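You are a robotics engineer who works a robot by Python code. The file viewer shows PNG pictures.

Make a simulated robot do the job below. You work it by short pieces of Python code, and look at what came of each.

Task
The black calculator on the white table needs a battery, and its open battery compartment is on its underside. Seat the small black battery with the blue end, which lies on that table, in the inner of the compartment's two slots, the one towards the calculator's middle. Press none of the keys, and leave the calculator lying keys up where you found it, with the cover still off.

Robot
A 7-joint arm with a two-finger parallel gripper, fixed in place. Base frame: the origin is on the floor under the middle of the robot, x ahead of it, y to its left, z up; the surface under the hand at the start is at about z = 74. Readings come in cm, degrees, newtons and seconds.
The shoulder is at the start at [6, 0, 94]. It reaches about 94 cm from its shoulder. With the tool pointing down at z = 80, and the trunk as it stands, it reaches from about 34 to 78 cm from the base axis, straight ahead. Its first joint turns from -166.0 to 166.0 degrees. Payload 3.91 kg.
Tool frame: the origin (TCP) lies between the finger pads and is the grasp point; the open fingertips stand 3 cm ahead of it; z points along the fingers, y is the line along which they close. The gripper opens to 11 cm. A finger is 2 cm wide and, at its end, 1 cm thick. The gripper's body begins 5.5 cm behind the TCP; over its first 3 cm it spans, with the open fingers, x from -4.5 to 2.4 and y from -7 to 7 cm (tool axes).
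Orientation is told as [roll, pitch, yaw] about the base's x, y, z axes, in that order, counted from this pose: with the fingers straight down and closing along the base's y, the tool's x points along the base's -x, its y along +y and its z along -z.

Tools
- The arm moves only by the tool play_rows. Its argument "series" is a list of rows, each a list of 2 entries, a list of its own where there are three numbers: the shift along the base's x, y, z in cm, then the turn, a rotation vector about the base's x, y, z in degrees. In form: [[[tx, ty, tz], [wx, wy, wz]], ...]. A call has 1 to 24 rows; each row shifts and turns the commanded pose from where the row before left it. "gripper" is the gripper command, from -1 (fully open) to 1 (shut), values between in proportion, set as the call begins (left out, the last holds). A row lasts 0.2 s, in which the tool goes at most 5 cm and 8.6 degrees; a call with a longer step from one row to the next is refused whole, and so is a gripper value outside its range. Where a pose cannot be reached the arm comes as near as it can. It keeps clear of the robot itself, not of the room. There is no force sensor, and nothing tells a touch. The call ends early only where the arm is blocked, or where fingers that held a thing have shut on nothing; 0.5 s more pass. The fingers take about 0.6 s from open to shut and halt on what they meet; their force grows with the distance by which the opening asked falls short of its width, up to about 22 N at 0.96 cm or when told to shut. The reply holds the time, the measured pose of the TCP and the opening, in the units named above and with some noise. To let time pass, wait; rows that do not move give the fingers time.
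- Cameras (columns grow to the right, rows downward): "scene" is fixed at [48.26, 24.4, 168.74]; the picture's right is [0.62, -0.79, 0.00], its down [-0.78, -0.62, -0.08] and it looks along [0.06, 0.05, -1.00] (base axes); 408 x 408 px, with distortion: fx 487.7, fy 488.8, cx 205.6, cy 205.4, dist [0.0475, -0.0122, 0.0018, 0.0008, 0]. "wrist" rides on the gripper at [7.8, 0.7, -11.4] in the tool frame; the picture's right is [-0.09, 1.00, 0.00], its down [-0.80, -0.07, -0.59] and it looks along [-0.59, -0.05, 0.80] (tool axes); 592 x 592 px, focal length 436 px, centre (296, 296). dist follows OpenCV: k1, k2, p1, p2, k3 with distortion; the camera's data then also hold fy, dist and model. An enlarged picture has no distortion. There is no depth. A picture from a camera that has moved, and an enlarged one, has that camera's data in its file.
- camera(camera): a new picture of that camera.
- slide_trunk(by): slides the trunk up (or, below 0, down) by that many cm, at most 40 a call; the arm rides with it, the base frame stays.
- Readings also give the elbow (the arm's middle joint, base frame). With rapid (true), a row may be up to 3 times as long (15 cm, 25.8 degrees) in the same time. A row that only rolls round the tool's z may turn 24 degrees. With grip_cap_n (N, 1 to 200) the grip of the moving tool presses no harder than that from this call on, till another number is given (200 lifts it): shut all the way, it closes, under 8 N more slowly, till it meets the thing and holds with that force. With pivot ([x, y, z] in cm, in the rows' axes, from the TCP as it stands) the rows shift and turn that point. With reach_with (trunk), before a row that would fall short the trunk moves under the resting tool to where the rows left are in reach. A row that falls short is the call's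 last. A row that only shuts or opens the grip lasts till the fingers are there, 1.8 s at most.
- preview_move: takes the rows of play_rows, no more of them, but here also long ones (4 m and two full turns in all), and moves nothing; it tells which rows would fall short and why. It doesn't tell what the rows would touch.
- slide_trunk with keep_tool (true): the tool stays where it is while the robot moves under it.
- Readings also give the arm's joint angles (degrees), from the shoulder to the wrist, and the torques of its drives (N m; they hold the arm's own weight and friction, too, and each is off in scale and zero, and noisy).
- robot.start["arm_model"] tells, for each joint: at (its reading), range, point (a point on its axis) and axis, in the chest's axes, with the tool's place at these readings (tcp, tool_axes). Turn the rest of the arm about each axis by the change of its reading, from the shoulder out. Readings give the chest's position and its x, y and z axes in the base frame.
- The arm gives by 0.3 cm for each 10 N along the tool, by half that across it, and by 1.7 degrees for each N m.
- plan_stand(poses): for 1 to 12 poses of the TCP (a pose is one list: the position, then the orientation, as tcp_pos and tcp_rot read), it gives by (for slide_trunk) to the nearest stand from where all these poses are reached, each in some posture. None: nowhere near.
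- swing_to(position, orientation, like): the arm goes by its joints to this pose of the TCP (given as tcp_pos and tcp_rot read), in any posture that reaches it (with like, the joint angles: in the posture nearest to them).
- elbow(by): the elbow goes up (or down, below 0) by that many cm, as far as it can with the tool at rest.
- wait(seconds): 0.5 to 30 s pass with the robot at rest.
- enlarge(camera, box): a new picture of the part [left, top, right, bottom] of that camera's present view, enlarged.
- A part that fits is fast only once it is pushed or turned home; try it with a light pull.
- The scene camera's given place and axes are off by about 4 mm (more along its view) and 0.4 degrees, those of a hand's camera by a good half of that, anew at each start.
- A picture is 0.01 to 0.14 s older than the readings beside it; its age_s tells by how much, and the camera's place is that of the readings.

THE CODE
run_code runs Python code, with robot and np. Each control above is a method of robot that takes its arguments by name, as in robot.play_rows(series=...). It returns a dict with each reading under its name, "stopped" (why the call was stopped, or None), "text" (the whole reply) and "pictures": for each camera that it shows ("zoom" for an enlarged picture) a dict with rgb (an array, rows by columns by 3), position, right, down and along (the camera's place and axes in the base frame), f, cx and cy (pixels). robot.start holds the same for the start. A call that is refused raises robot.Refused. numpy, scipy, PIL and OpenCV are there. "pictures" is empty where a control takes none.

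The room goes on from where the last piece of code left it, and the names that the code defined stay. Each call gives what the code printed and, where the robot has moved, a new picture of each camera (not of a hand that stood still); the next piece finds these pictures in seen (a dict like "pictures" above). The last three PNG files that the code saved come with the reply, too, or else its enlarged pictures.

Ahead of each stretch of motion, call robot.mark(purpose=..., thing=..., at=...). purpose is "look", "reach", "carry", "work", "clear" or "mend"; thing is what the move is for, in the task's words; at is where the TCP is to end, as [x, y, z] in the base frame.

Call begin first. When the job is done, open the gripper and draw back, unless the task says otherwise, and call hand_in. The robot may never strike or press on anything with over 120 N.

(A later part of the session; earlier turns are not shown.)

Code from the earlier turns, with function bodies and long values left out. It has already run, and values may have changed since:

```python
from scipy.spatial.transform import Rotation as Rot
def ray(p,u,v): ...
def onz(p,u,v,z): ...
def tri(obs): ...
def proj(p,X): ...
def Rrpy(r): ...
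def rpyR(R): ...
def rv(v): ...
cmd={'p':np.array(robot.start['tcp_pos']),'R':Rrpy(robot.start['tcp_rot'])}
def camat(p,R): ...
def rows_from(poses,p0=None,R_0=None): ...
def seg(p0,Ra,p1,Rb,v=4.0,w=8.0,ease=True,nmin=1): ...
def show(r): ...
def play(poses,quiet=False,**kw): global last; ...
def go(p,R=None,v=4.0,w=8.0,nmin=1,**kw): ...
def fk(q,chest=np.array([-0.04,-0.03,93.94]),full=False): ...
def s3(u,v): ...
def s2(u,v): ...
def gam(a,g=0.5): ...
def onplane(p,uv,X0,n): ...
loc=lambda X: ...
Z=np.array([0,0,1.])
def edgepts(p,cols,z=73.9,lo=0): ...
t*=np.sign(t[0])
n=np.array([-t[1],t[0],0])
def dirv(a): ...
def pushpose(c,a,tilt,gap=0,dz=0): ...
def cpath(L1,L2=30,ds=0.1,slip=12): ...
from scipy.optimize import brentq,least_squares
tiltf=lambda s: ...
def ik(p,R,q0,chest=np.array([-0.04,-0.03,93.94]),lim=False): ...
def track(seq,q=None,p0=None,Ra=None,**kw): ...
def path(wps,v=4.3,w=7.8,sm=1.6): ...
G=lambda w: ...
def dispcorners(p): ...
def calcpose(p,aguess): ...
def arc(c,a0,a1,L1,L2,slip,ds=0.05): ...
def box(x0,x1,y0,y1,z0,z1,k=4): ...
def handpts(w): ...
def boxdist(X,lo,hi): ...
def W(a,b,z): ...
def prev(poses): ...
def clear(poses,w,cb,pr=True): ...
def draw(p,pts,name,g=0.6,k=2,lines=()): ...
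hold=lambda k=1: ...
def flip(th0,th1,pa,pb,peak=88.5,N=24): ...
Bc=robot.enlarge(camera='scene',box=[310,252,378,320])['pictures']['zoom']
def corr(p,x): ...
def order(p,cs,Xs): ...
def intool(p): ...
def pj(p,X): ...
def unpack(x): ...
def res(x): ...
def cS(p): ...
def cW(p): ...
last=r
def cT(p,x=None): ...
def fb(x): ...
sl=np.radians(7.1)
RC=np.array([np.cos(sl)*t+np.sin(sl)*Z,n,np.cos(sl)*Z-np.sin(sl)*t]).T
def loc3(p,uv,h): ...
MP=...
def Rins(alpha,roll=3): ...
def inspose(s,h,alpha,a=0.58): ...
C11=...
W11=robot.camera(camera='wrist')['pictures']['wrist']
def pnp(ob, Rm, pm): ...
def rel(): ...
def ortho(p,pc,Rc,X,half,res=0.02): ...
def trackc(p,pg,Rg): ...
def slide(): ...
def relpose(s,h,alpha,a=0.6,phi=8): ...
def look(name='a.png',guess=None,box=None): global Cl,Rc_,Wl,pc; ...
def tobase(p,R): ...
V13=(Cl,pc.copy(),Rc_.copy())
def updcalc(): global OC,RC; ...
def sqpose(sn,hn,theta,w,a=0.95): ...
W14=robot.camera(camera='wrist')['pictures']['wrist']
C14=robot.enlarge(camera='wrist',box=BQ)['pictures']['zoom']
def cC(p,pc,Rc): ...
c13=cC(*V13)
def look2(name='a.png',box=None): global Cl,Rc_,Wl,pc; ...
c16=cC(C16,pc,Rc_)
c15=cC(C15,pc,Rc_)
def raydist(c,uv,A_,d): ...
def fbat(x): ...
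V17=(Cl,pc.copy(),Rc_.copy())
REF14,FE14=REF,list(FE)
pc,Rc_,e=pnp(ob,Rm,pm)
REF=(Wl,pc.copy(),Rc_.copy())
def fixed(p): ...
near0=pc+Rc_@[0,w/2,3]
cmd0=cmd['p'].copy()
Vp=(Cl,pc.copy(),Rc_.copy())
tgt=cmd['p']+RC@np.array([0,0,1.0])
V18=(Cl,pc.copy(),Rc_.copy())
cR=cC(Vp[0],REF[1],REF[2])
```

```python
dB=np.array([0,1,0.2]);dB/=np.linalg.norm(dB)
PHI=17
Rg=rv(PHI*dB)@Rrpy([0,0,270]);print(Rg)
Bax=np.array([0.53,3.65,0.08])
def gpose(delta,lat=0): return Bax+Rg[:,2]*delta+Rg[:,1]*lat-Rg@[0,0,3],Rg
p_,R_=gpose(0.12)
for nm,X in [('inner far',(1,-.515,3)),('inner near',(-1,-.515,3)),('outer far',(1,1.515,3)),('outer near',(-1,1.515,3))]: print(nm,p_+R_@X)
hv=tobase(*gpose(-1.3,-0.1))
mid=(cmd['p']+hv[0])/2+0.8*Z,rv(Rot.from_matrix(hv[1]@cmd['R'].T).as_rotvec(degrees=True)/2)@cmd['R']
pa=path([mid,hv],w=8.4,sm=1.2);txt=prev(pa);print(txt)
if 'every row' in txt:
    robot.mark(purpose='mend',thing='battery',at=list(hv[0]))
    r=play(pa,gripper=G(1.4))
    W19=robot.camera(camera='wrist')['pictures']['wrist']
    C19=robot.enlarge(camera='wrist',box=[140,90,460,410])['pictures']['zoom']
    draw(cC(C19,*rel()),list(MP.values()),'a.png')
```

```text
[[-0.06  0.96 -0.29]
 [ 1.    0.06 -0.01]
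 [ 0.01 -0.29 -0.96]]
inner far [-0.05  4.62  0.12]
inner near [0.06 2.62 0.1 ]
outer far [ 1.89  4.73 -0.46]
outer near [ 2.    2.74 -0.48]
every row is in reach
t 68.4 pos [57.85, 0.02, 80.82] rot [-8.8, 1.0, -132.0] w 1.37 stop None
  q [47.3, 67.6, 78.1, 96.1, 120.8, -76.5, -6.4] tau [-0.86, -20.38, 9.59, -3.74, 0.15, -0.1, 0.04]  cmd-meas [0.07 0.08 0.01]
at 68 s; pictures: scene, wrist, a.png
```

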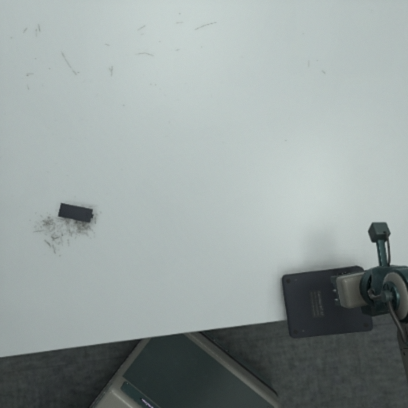

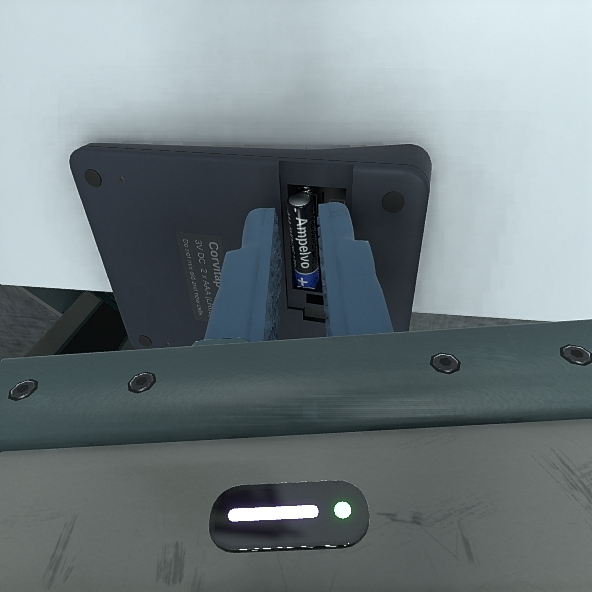

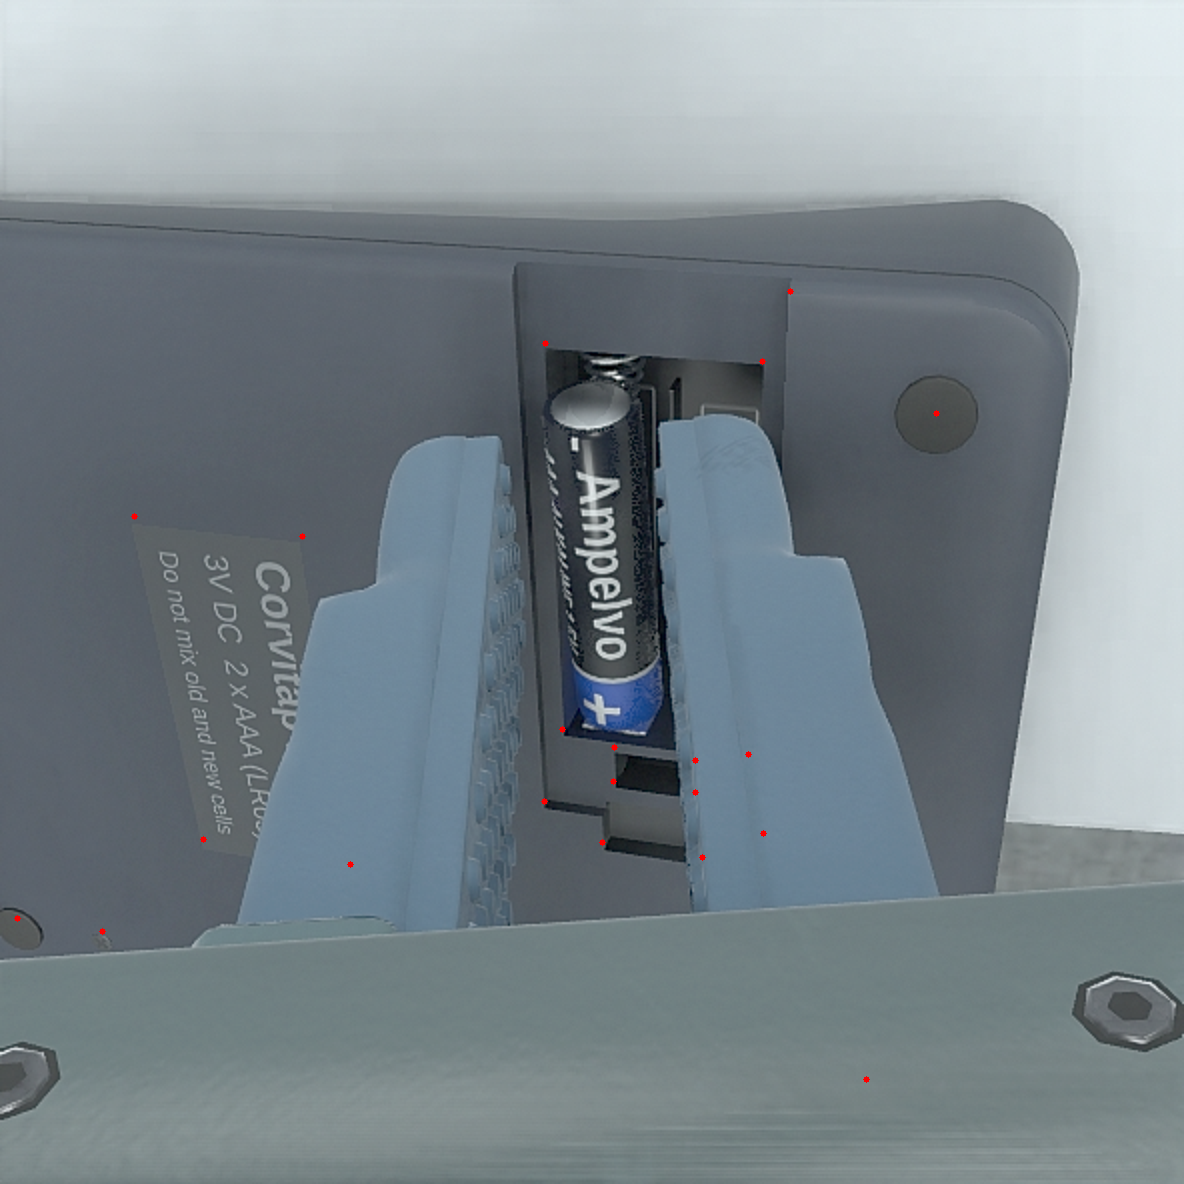

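```python
C20=robot.enlarge(camera='wrist',box=[230,160,390,320])['pictures']['zoom'];draw(C20,[],'a.png')
OB={}
OB['11']=[(C11,s2(*uv),k) for k,uv in [('footNO',(216,110)),('rO',(431,466)),('rI',(677,432)),('nO',(492,410)),('nI',(607,394)),('hNO',(512,481)),('hNI',(601,468)),('lab3',(918,250)),('lab4',(1108,224)),('lab1',(916,666)),('lab2',(1081,639))]]+[(W11,uv,k) for k,uv in [('footNI',(533,47.5)),('footFI',(498,274)),('scrN',(497,53)),('scrF',(470,279))]]
OB['13']=[(V13[0],s2(*uv),k) for k,uv in [('rO',(196,345)),('rI',(579,280)),('nO',(286,253)),('nI',(466,222)),('hNO',(324,362)),('hNI',(463,339)),('hFO',(335,432)),('NO',(257,467)),('FI',(624,959)),('lab1',(970,641)),('floorFI',(600,893))]]+[(W11,uv,k) for k,uv in [('footNO',(168.5,71)),('footFI',(500,250)),('scrN',(494.5,19)),('scrF',(471,256))]]
OB['14']=[(C14,s2(*uv),k) for k,uv in [('footFO',(305,227)),('rO',(966,295)),('rI',(957,579)),('nO',(1019,367)),('nI',(1013,499)),('hNO',(921,391)),('hFO',(866,400)),('NO',(849,336)),('FO',(305,434)),('FI',(348,668)),('lab4',(1076,951)),('lab1',(639,886)),('lab2',(652,1049)),('print',(412,459))]]+[(W14,(481,100.5),'footNO')]
OB['18']=[(V18[0],s2(*uv),k) for k,uv in [('FO',(148,323)),('FI',(164,722)),('NO',(1084,187)),('NI',(1029,589)),('hFO',(1095,300)),('hFI',(1070,481)),('hNI',(1163,467)),('print',(287,372)),('minus',(325,678)),('plus',(961,522)),('neg',(262,635))]]+[(W14,(347.5,136),'footFO')]
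OB['19']=[(C19,s2(*uv),k) for k,uv in [('footFO',(936,414)),('FI',(545,348)),('FO',(763,364)),('NI',(564,736)),('hFI',(614,752)),('hNI',(615,788)),('rI',(545,807)),('nI',(604,849)),('lab1',(301,543)),('lab2',(134,524)),('lab4',(204,848)),('footNI',(20,928)),('print',(702,405)),('minus',(574,444)),('plus',(601,709)),('neg',(590,405))]]+[(W19,(93,177.5),'footFI')]
init={'11':(np.array([1.31,0.42,4.85]),RC.T@Rrpy([2.8,5.7,45.4])),'13':V13[1:],'14':REF14[1:],'18':V18[1:],'19':rel()}
X0=dict(MP);X0.update(floorFI=[0,4.9,-1.15],print=[1.45,3.9,-1.15],minus=[.4,4.1,.6],plus=[.4,.4,-.1],neg=[.53,4.39,.25]);nm=list(X0);vs=list(OB)
OC0=W(39.95,37.11,76.12);RC0=np.array([np.cos(sl)*t+np.sin(sl)*Z,n,np.cos(sl)*Z-np.sin(sl)*t]).T;oS_=RC0.T@(cS(Bc)['position']-OC0)
surf=['rI','rO','nI','nO','lab1','lab2','lab3','lab4','scrF','scrN'];rim=['NI','NO','FI','FO','hNI','hNO','hFO','hFI'];feet=['footFO','footNO','footFI','footNI']
def rb(x):
    X=dict(zip(nm,x[2+6*len(vs):].reshape(-1,3)));r=[]
    for i,vv in enumerate(vs):
        y=x[2+6*i:8+6*i];p_=init[vv][0]+y[:3];R_=rv(y[3:])@init[vv][1]
        for c,uv,k in OBc[vv]: r.append((proj(c,R_.T@(X[k]-p_))-uv)/0.7)
    for k in MP:
        d=MP[k]-oS_;d/=np.linalg.norm(d);r.append(np.cross(X[k]-oS_,d)/0.025)
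    r+=[[(X[k][2]-0.15)/0.005 for k in surf],[(X[k][2]-x[0])/0.005 for k in rim],[(X[k][2]-x[1])/0.005 for k in feet],[(X['rFO'][2]-.15)]]
    return np.concatenate(r)
OBc={vv:[(cT(p),uv,k) for p,uv,k in OB[vv]] for vv in vs}
s_=least_squares(rb,np.r_[0,.22,np.zeros(6*len(vs)),np.concatenate([X0[k] for k in nm])],loss='soft_l1',max_nfev=30)
MP2=dict(zip(nm,s_.x[2+6*len(vs):].reshape(-1,3)));PV={vv:(init[vv][0]+s_.x[2+6*i:5+6*i],rv(s_.x[5+6*i:8+6*i])@init[vv][1]) for i,vv in enumerate(vs)}
print('rim,feet h',s_.x[:2],np.sqrt(np.mean(s_.fun**2)));print(s_.x[2:2+6*len(vs)].reshape(-1,6))
for k in ['NI','NO','FI','FO','rI','rO','floorFI','print','minus','plus','neg']: print(k,MP2[k])
c14=cC(C14,*PV['14']);c13=cC(V13[0],*PV['13'])
print('pose1 nub',tri([(c14,*s2(905,541)),(c13,*s2(493,415))]),'plus',tri([(c14,*s2(855,527)),(c13,*s2(461,511))]),'minus',tri([(c14,*s2(432,544)),(c13,*s2(500,867))]))
```

```text
rim,feet h [-0.03  0.17] 0.3000394770880283
[[ 0.02 -0.01 -0.04  0.18 -0.1  -0.81]
 [ 0.02 -0.02 -0.03  0.34  0.19 -0.04]
 [ 0.03 -0.01  0.03  0.16  0.03 -0.13]
 [ 0.01  0.01  0.02  0.02 -0.13  0.04]
 [-0.02  0.   -0.05  0.39 -0.11 -0.36]]
NI [ 0.01 -0.02 -0.03]
NO [ 2.3  -0.   -0.03]
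FI [-0.01  4.88 -0.03]
FO [ 2.28  4.9  -0.03]
rI [-0.24 -1.03  0.15]
rO [ 2.55 -1.02  0.15]
floorFI [0.53 1.89 3.8 ]
print [ 1.4   3.89 -1.18]
minus [0.47 4.15 0.61]
plus [ 0.46  0.41 -0.07]
neg [0.5  4.36 0.1 ]
pose1 nub (array([ 0.54, -0.31,  0.61]), [0.005852323745599907, 0.005852323745600841]) plus (array([0.89, 0.27, 0.85]), [0.002713776726896172, 0.0027137767268962582]) minus (array([ 0.92,  3.92, -0.31]), [0.0014399631299348173, 0.0014399631299348394])
at 68 s; pictures: a.png
```

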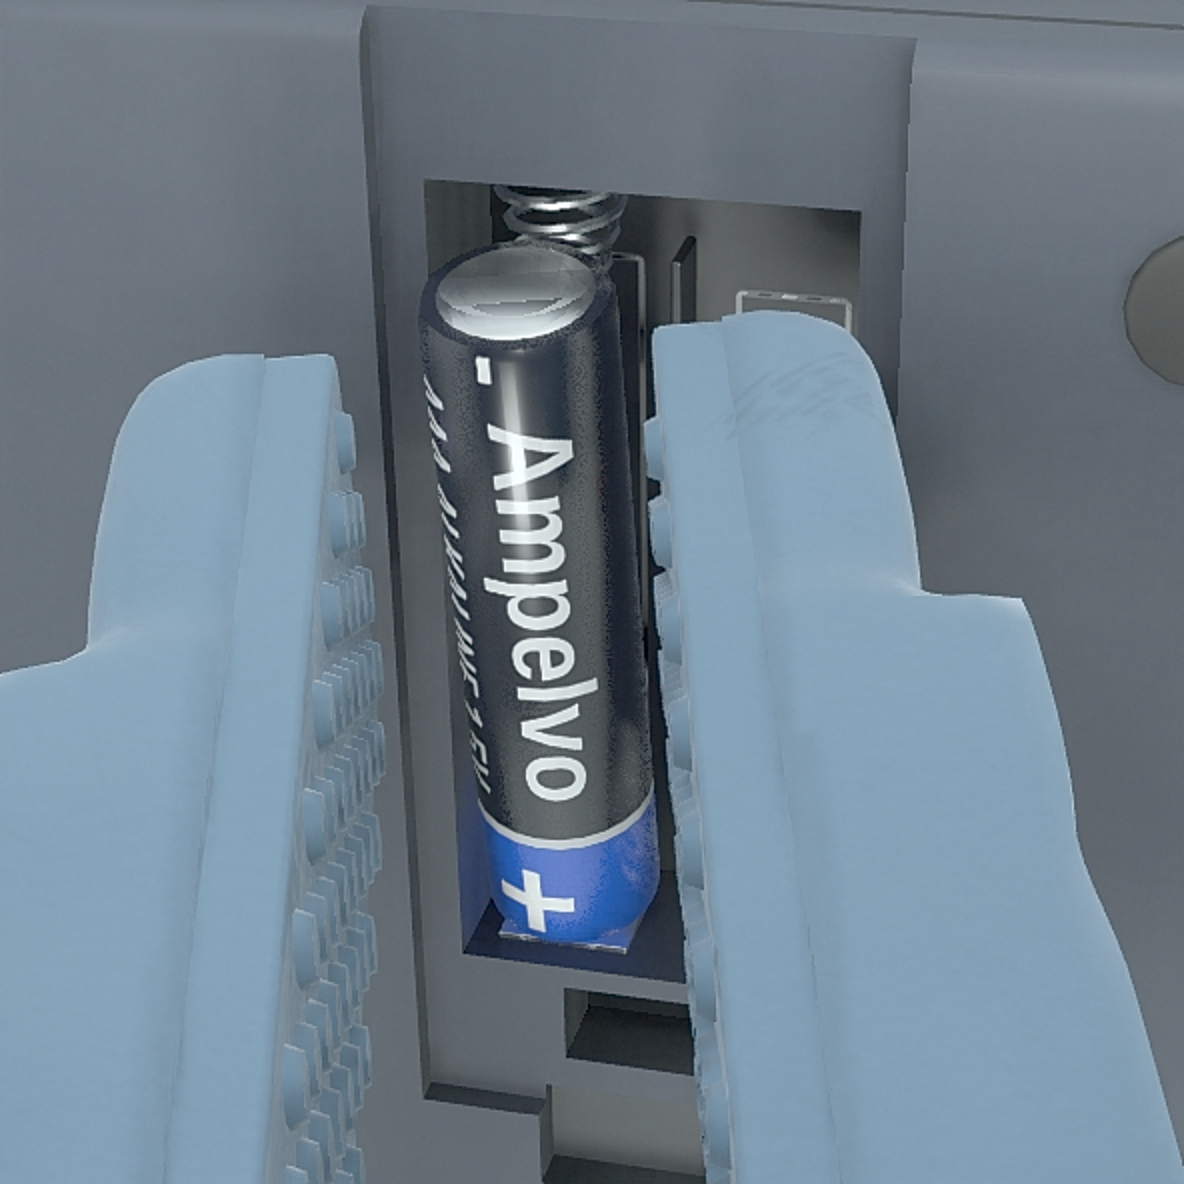

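```python
for k in MP: MP[k]=MP2[k]
pc,Rc_=PV['19'];REF=(W19,pc.copy(),Rc_.copy());updcalc()
FE=[MP['footFO'],MP['footFI'],MP['FO']+[.2,.45,0],MP['FI']+[-.35,.5,0],np.array([-3.9,1.7,.15]),np.array([-4.7,1.7,.15]),np.array([-4.7,0.3,.15]),np.array([-4.8,-1.2,.15]),np.array([0.35,-1.2,.1]),MP['scrF']]
def look3(name='a.png',box=[230,160,390,320]):
    global pc,Rc_,Cl,Wl
    Wl=robot.camera(camera='wrist')['pictures']['wrist']
    Cl=robot.enlarge(camera='wrist',box=box)['pictures']['zoom'];draw(Cl,[],name)
    pc,Rc_,e,k=trackc(Wl,*rel());w=last['grip_width']
    print('fit',round(e,2),k,'inner far',pc+Rc_@[1,-w/2,3],'outer far',pc+Rc_@[1,w/2,3],'axis pt in tool',Rc_.T@(Bax-pc),'vs readings',pc-rel()[0])
dB=np.array([0,1,0.182]);dB/=np.linalg.norm(dB);Bax=np.array([0.52,4.3,0.12])
Rg=rv(20*dB)@Rrpy([0,-6,270])
def gpose(delta,lat=0): return Bax+Rg[:,2]*delta+Rg[:,1]*lat-Rg@[0.8,0,3],Rg
p_,R_=gpose(0.22)
for nm_,X in [('inner far',(1,-.515,3)),('inner near',(-1,-.515,3)),('outer far',(1,1.515,3)),('outer near',(-1,1.515,3))]: print(nm_,p_+R_@X)
g1=tobase(*gpose(-0.4,-0.11))
robot.mark(purpose='mend',thing='battery',at=list(tobase(*gpose(0.22,-0.11))[0]))
r=go(*g1,v=0.4,w=3);look3()
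```

```text
calc rot change [-0.43  0.11  0.3 ]
OC [40.04 36.95 76.36]
inner far [-0.06  4.44  0.07]
inner near [0.14 2.46 0.25]
outer far [ 1.85  4.57 -0.61]
outer near [ 2.04  2.58 -0.44]
t 69.7 pos [57.91, 0.15, 79.99] rot [-12.4, -5.6, -130.2] w 1.37 stop None
  q [42.7, 68.8, 75.4, 90.1, 123.4, -83.7, -9.1] tau [-0.64, -20.89, 9.42, -3.67, 0.05, -0.27, -0.05]  cmd-meas [ 0.19  0.04 -0.02]
fit 0.1 10 inner far [-0.12  4.46  0.83] outer far [1.16 4.55 0.36] axis pt in tool [0.84 0.15 3.47] vs readings [0.1  0.02 0.03]
at 70 s; pictures: scene, wrist, a.png
```

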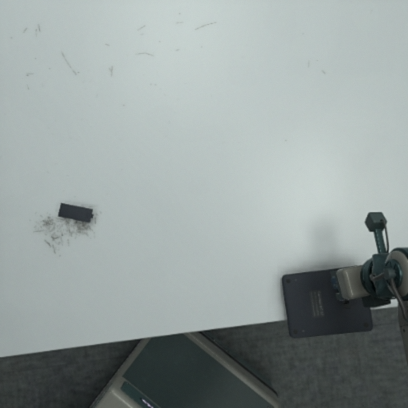

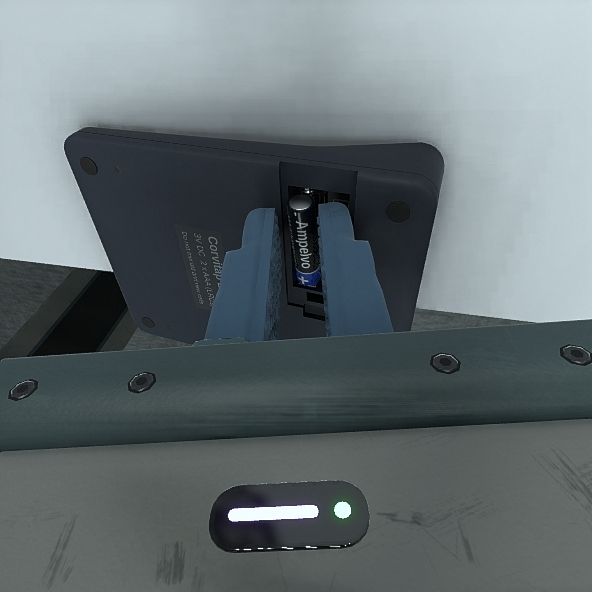

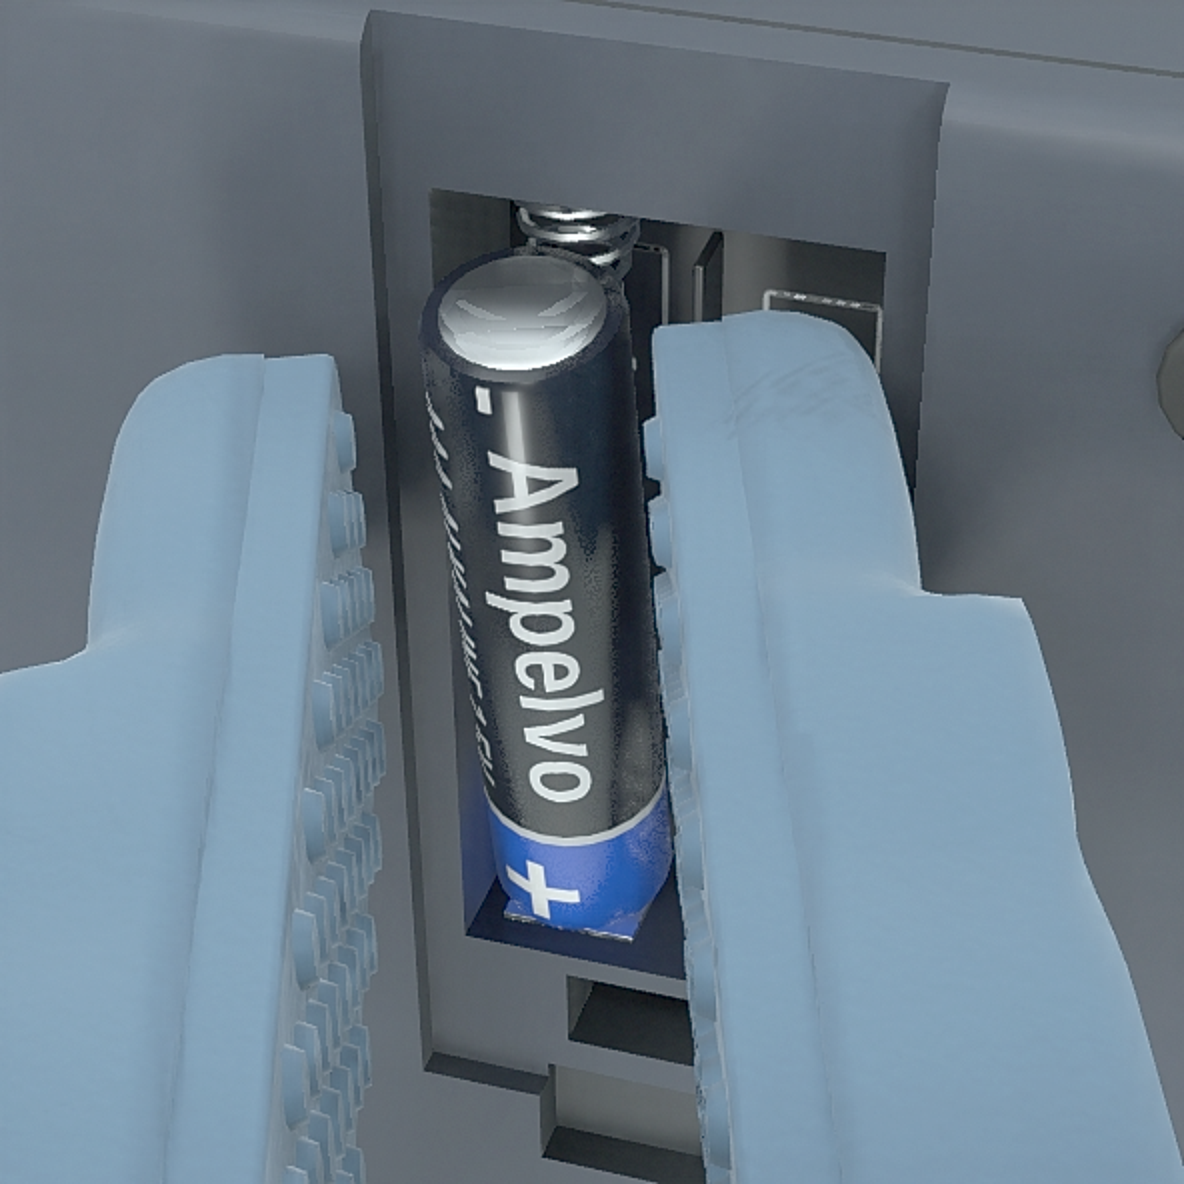

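```python
g1=tobase(*gpose(-0.2,-0.08));g2=tobase(*gpose(0.21,-0.09))
r=play(path([(g1[0],cmd['R']),(g2[0],cmd['R'])],v=0.2));look3();print(slide().ravel())
```

```text
t 71.2 pos [58.01, 0.2, 79.35] rot [-12.3, -5.7, -130.2] w 1.37 stop None
  q [42.5, 69.2, 74.9, 90.2, 123.0, -83.3, -9.0] tau [-1.14, -20.37, 8.25, -3.12, -0.08, -0.16, 0.02]  cmd-meas [ 0.01  0.03 -0.06]
fit 0.1 10 inner far [-0.3   4.44  0.24] outer far [ 0.99  4.53 -0.23] axis pt in tool [0.79 0.11 2.86] vs readings [-0.03 -0.09  0.09]
[ 0.33 -0.03  0.24 -0.03]
at 71 s; pictures: scene, wrist, a.png
```

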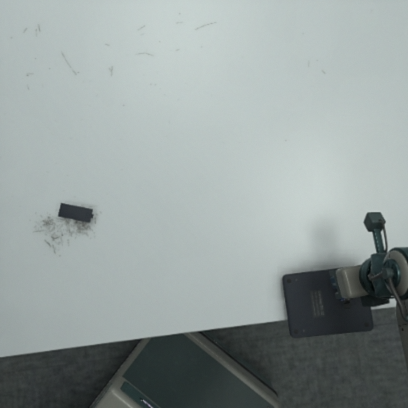

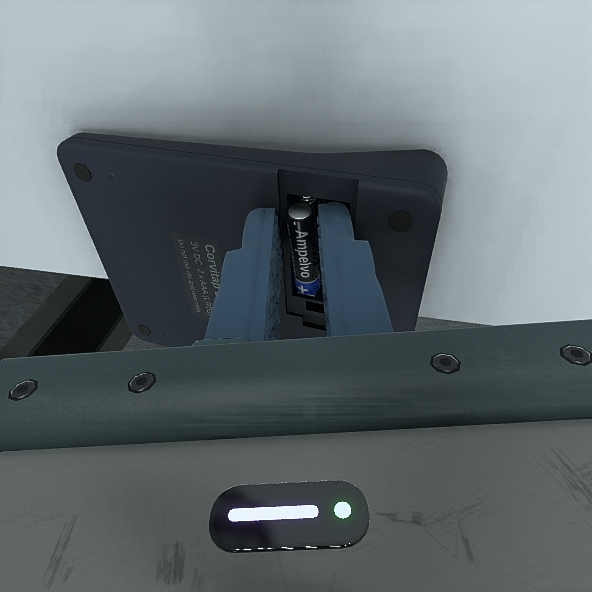

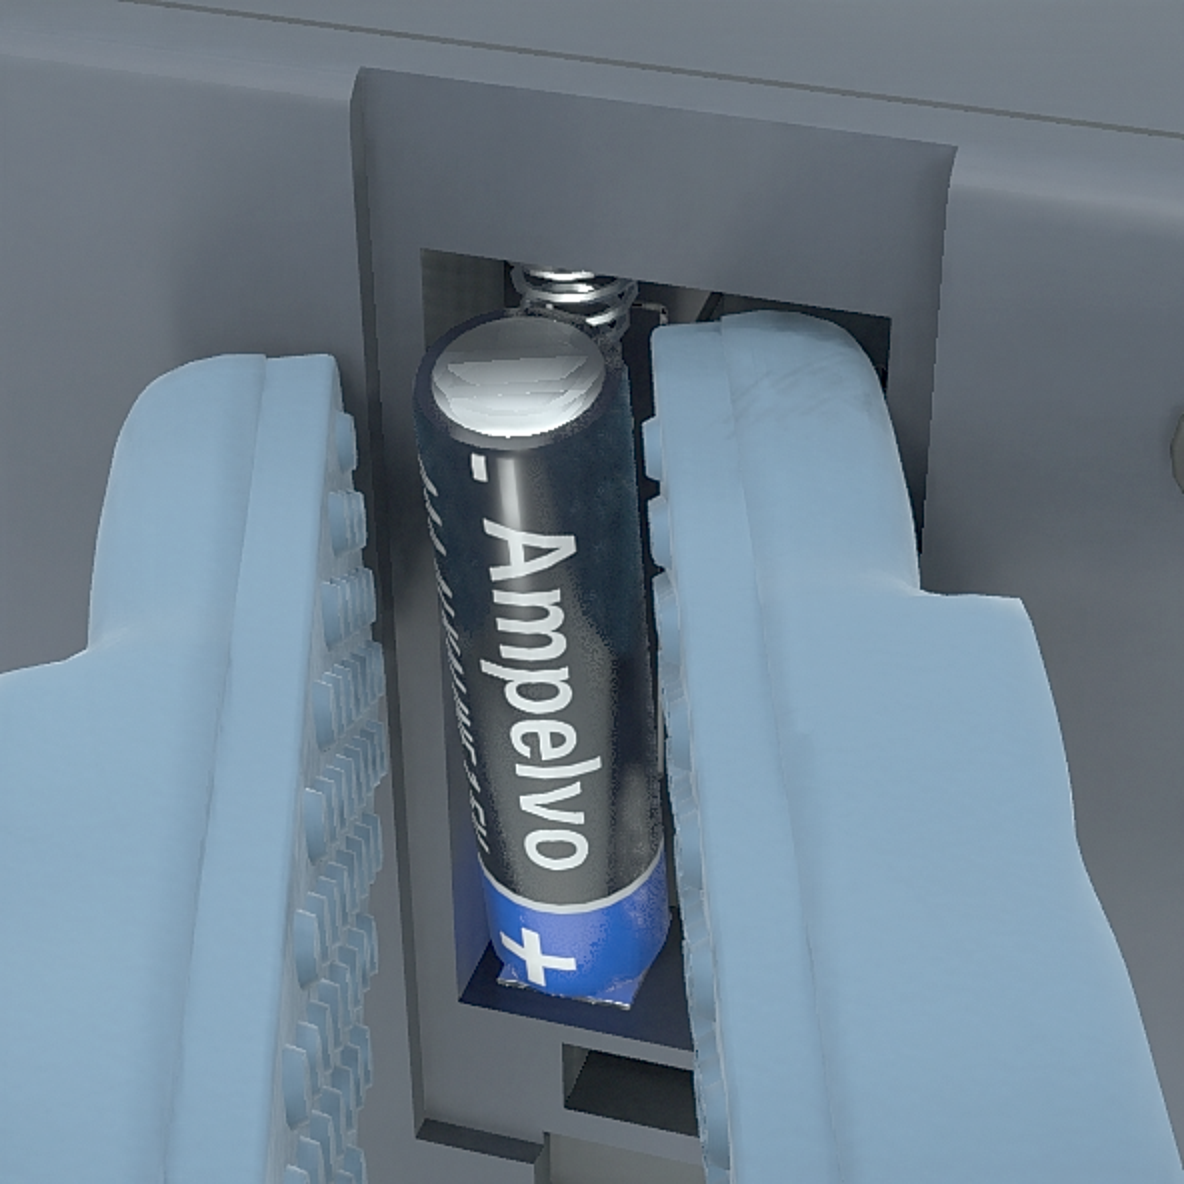

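```python
g2=tobase(*gpose(0.23,-0.14))
r=go(g2[0],nmin=1);look3()
r=play(hold(2),gripper=G(0.35));look3('b.png');print(slide().ravel())
```

```text
t 71.7 pos [58.0, 0.22, 79.32] rot [-12.2, -5.7, -130.4] w 1.37 stop None
  q [42.5, 69.2, 74.9, 90.3, 122.9, -83.2, -8.9] tau [-1.15, -19.28, 8.29, -1.84, 0.28, -0.06, -0.01]  cmd-meas [-0.04  0.02 -0.11]
fit 0.09 10 inner far [-0.29  4.45  0.24] outer far [ 1.    4.54 -0.22] axis pt in tool [0.78 0.11 2.86] vs readings [-0.   -0.09  0.12]
t 72.4 pos [57.87, 0.27, 79.35] rot [-12.2, -5.7, -130.3] w 0.96 stop None
  q [42.6, 69.1, 74.9, 90.5, 123.0, -83.1, -8.9] tau [-0.65, -18.97, 8.08, -3.14, -0.02, -0.11, -0.04]  cmd-meas [ 0.09 -0.03 -0.14]
fit 0.07 10 inner far [0.05 4.47 0.13] outer far [ 0.95  4.52 -0.2 ] axis pt in tool [ 0.79 -0.04  2.87] vs readings [ 0.27 -0.04  0.03]
[ 0.07 -0.1  -0.01 -0.09]
at 72 s; pictures: scene, wrist, a.png, b.png
```

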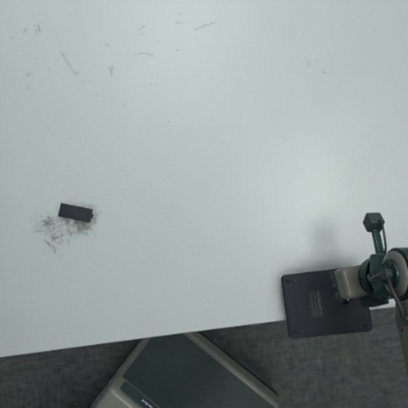

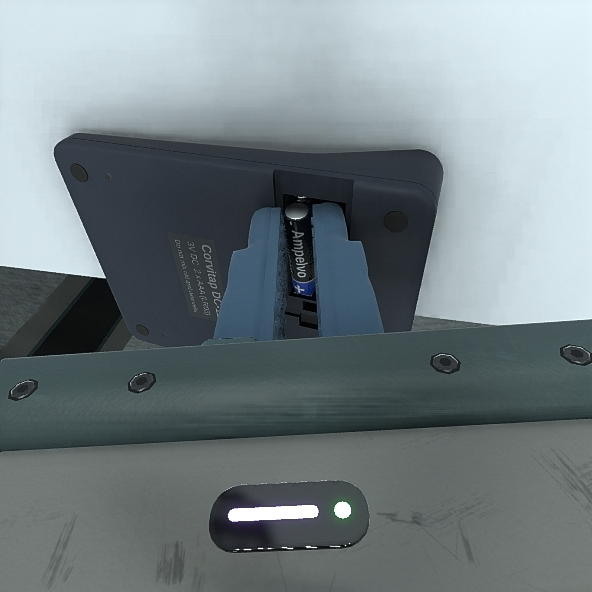

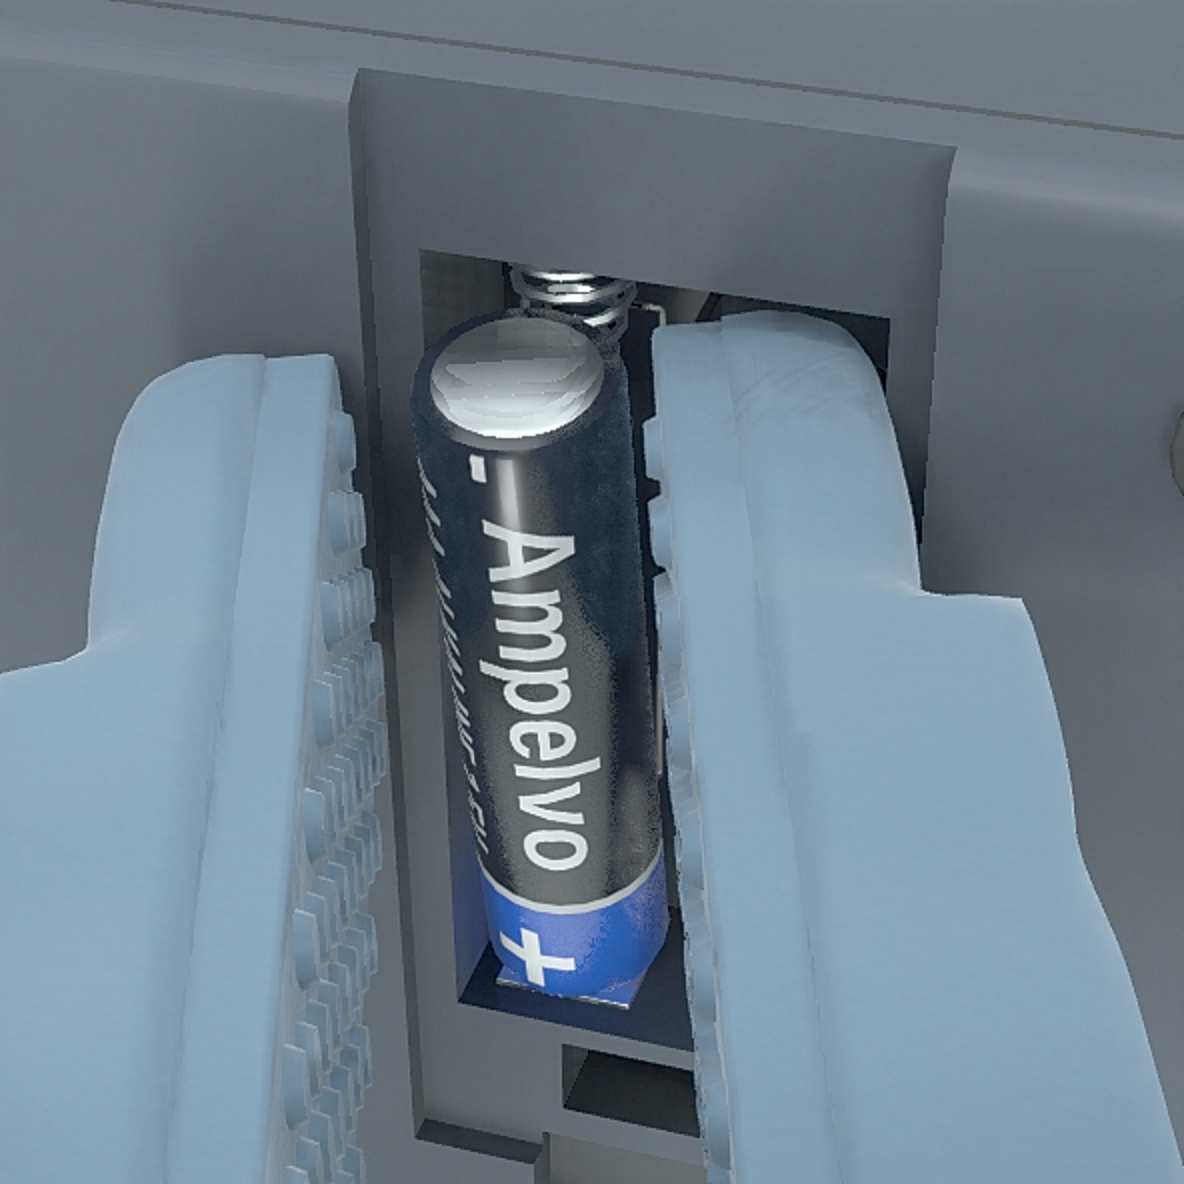

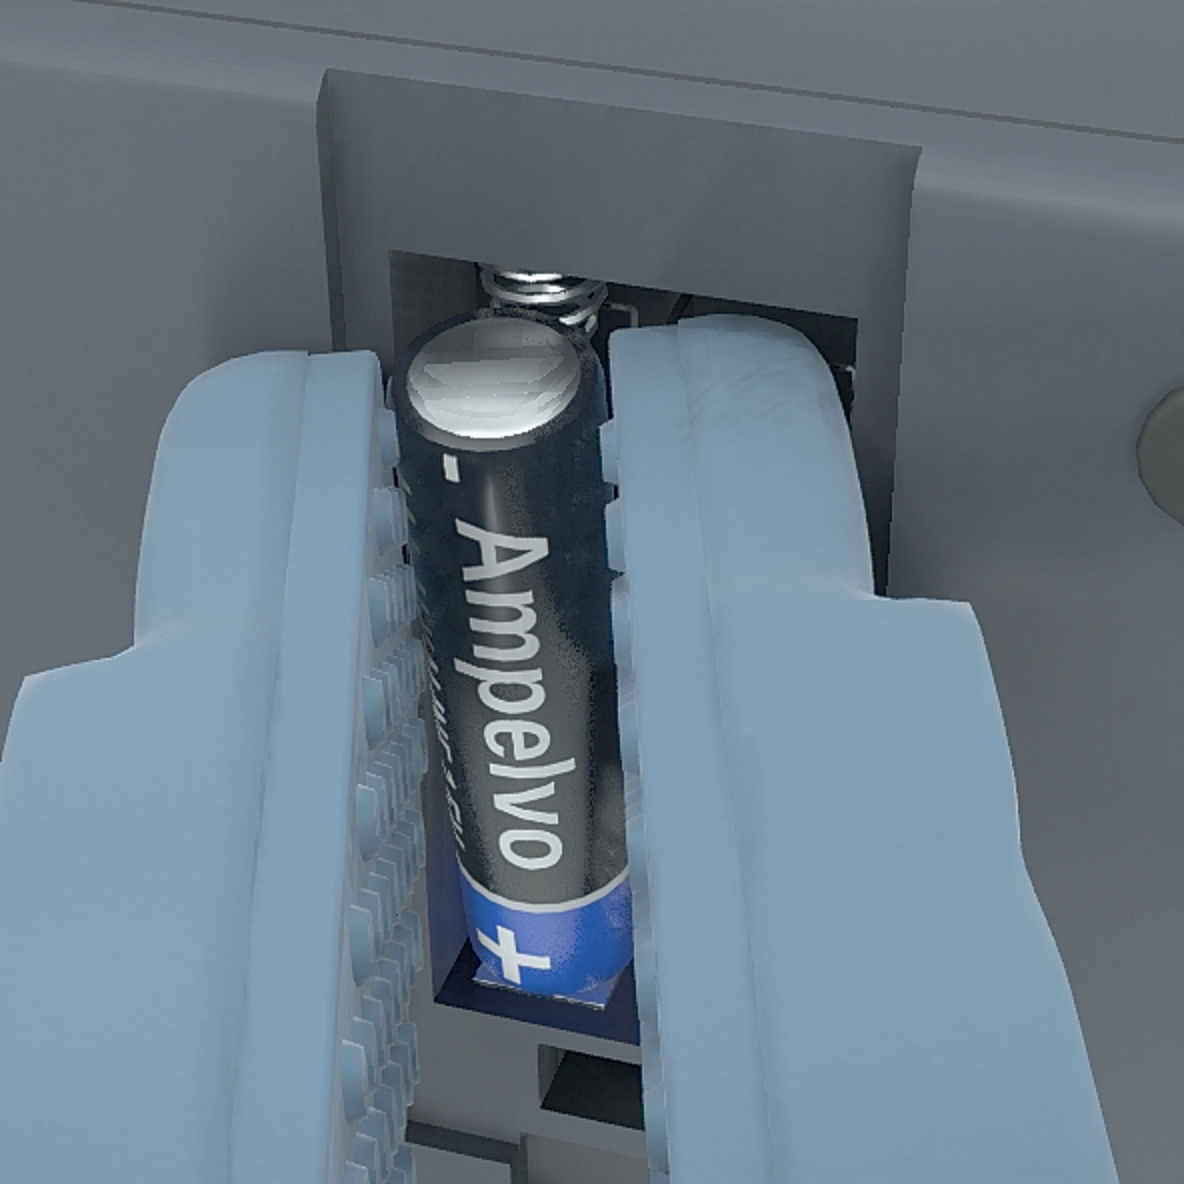

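```python
updcalc()
bneg=Rc_.T@(np.array([0.55,4.38,0.13])-pc);bneg[1]=0;bax=Rc_.T@dB;bax[1]=0;bax/=np.linalg.norm(bax);btip=bneg-4.42*bax;Rg0=Rc_.copy()
def rpose(s,h,alpha,a=0.57):
    d=np.array([0,np.cos(np.radians(alpha)),-np.sin(np.radians(alpha))]);d0=Rg0@bax;ax=np.cross(d0,d)
    R=Rot.from_rotvec(ax/np.linalg.norm(ax)*np.arcsin(np.linalg.norm(ax))).as_matrix()@Rg0
    return np.array([a,s,h])-R@bneg,R
wp=[tobase(*rpose(4.52,0.5,-9)),tobase(*rpose(4.58,0.75,2))]
robot.mark(purpose='mend',thing='battery',at=list(wp[-1][0]))
r=play(path(wp,v=0.3,w=4));look3();print(pc+Rc_@bneg,pc+Rc_@btip)
```

```text
calc rot change [ 0.03 -0.2   0.14]
OC [39.8  36.99 76.29]
t 74.1 pos [58.45, 0.9, 79.93] rot [-13.3, -18.1, -131.5] w 0.96 stop None
  q [34.0, 68.8, 69.9, 81.3, 125.5, -94.5, -7.2] tau [-0.33, -22.45, 8.95, -3.69, 0.1, -0.53, -0.05]  cmd-meas [ 0.02 -0.04 -0.05]
fit 0.11 9 inner far [0.13 4.65 0.54] outer far [1.03 4.64 0.21] axis pt in tool [0.76 0.04 3.36] vs readings [ 0.04 -0.07 -0.1 ]
[0.64 4.57 0.56] [0.63 0.15 0.73]
at 74 s; pictures: scene, wrist, a.png
```

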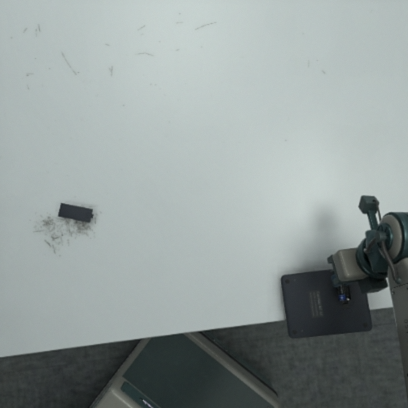

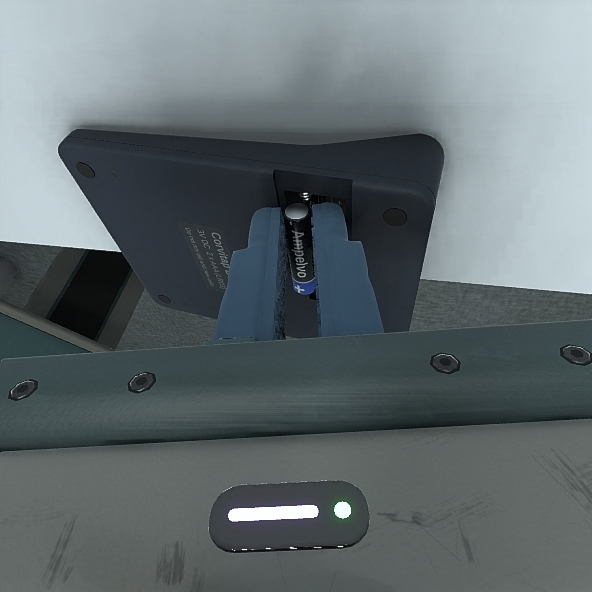

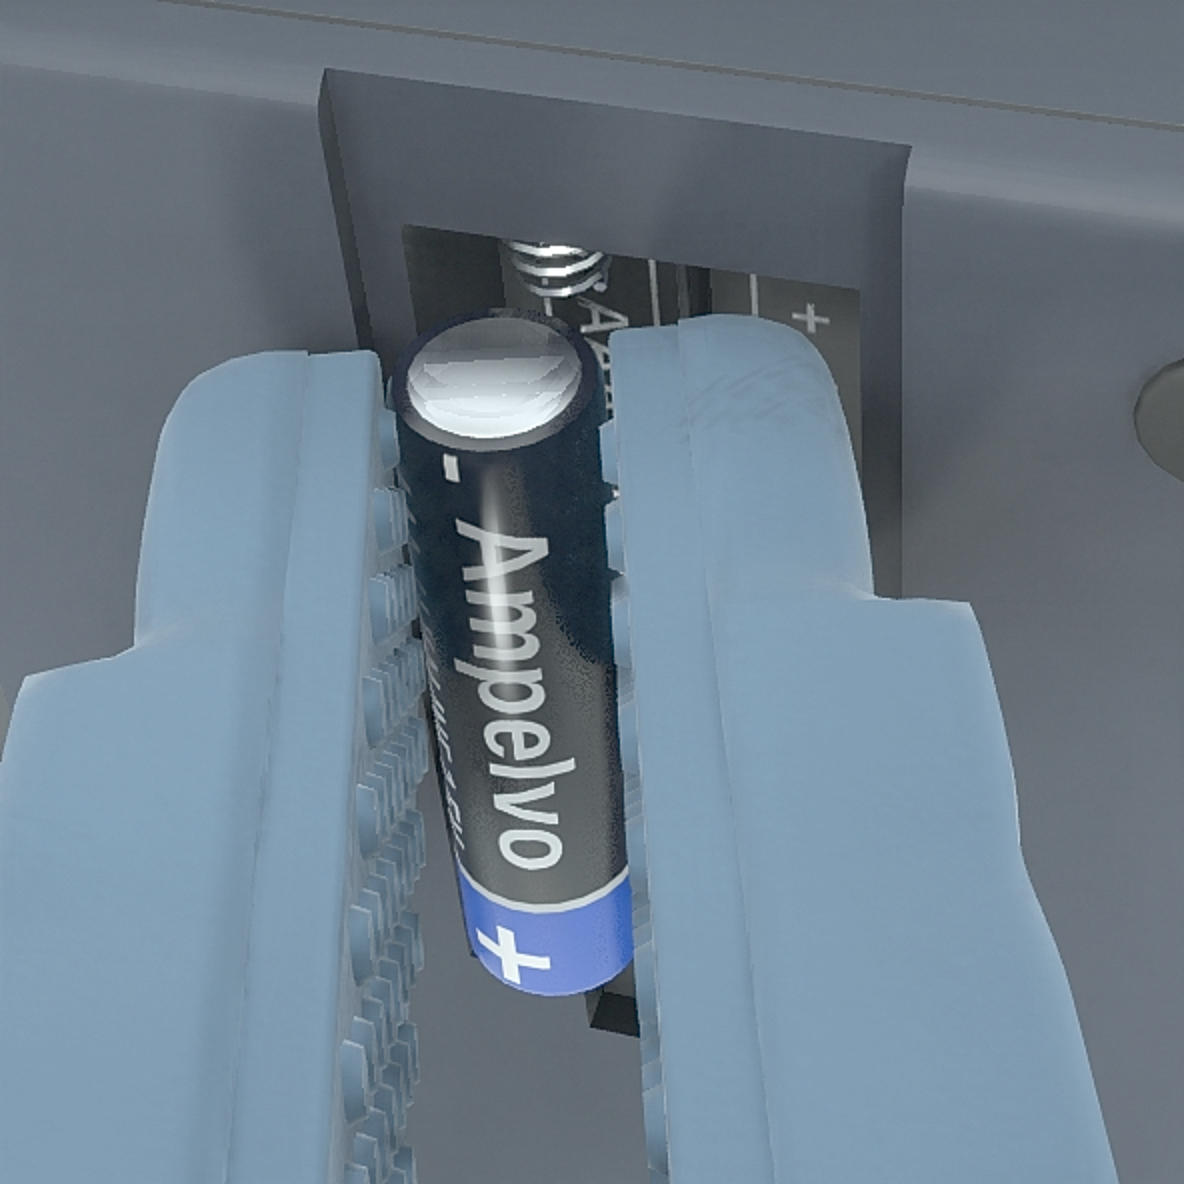

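```python
wp=[tobase(*rpose(3.88,0.56,2.5,0.55)),tobase(*rpose(3.88,0.37,2.5,0.55))]
robot.mark(purpose='mend',thing='battery',at=list(wp[-1][0]))
r=play(path(wp,v=0.3,w=4));look3();N_=pc+Rc_@bneg;print(N_,pc+Rc_@btip)
if 3.7<N_[1]<3.96 and 0.48<N_[0]<0.68 and N_[2]<0.5:
    r=play(hold(2),gripper=G(1.35));look3('b.png');print(slide().ravel())
```

```text
t 75.1 pos [57.85, 0.52, 79.54] rot [-13.3, -18.1, -131.5] w 0.96 stop None
  q [35.1, 68.5, 70.0, 83.2, 125.4, -93.7, -6.8] tau [-0.11, -22.29, 8.89, -3.56, 0.11, -0.5, 0.02]  cmd-meas [ 0.1  -0.08  0.14]
fit 0.09 9 inner far [-0.07  4.01  0.38] outer far [0.83 4.   0.05] axis pt in tool [1.29 0.16 2.94] vs readings [ 0.04 -0.01  0.1 ]
[0.44 3.93 0.39] [ 0.44 -0.49  0.56]
at 75 s; pictures: scene, wrist, a.png
```

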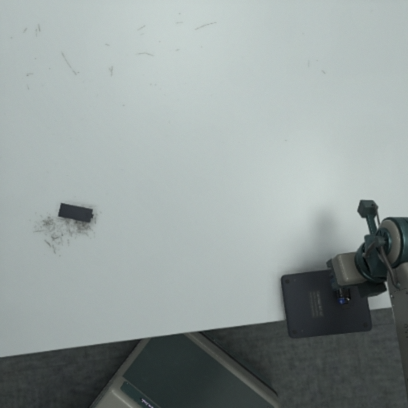

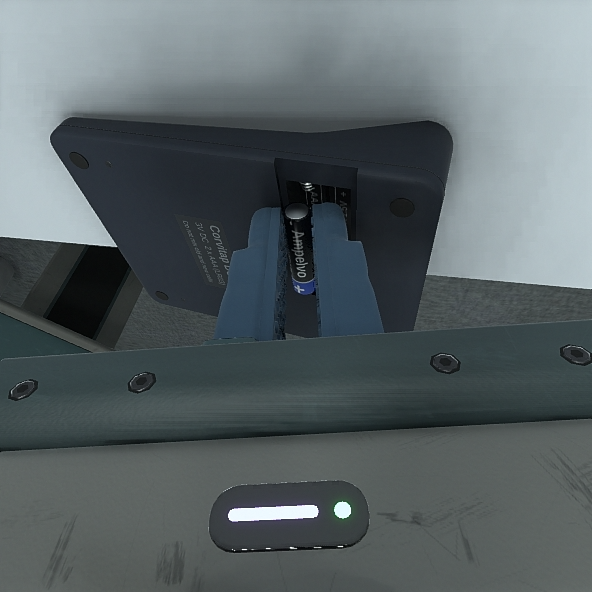

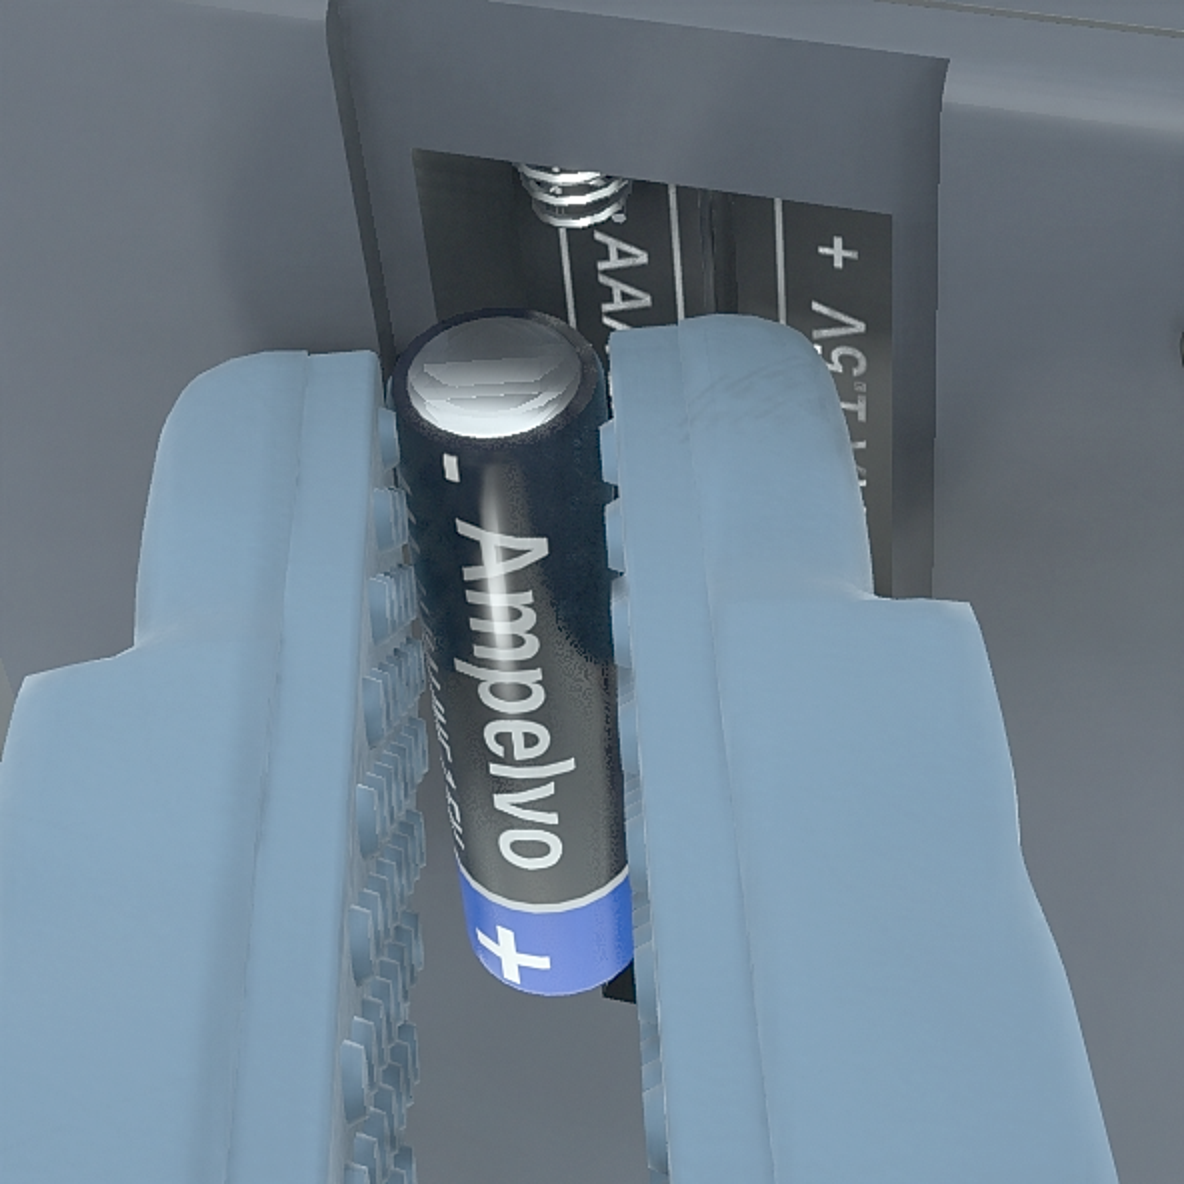

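```python
r=go(cmd['p']+RC@np.array([0.12,-0.05,0.0]),nmin=1);look3();N_=pc+Rc_@bneg;print(N_,pc+Rc_@btip)
if 3.7<N_[1]<3.98 and 0.43<N_[0]<0.7 and N_[2]<0.52:
    r=play(hold(2),gripper=G(1.35));look3('b.png');print(slide().ravel())
```

```text
t 75.7 pos [58.03, 0.35, 79.67] rot [-13.3, -18.1, -131.6] w 0.96 stop None
  q [35.1, 68.5, 69.9, 82.9, 125.4, -93.9, -7.0] tau [-0.22, -21.92, 8.9, -3.86, 0.01, -0.49, -0.08]  cmd-meas [-0.03 -0.03  0.03]
fit 0.28 9 inner far [0.01 3.98 0.37] outer far [0.91 3.97 0.04] axis pt in tool [1.33 0.08 2.95] vs readings [-0.15 -0.05  0.  ]
[0.52 3.9  0.39] [ 0.53 -0.52  0.55]
t 76.2 pos [57.88, 0.25, 79.56] rot [-13.3, -18.1, -131.6] w 1.37 stop None
  q [35.0, 68.6, 69.8, 82.9, 125.4, -93.8, -7.0] tau [-0.14, -22.57, 9.12, -3.35, 0.09, -0.39, -0.02]  cmd-meas [0.12 0.07 0.14]
fit 0.09 9 inner far [-0.16  3.95  0.28] outer far [ 1.12  3.93 -0.19] axis pt in tool [1.31 0.01 2.81] vs readings [-0.07  0.1  -0.06]
[ 0.04 -0.1  -0.03 -0.1 ]
at 76 s; pictures: scene, wrist, a.png, b.png
```

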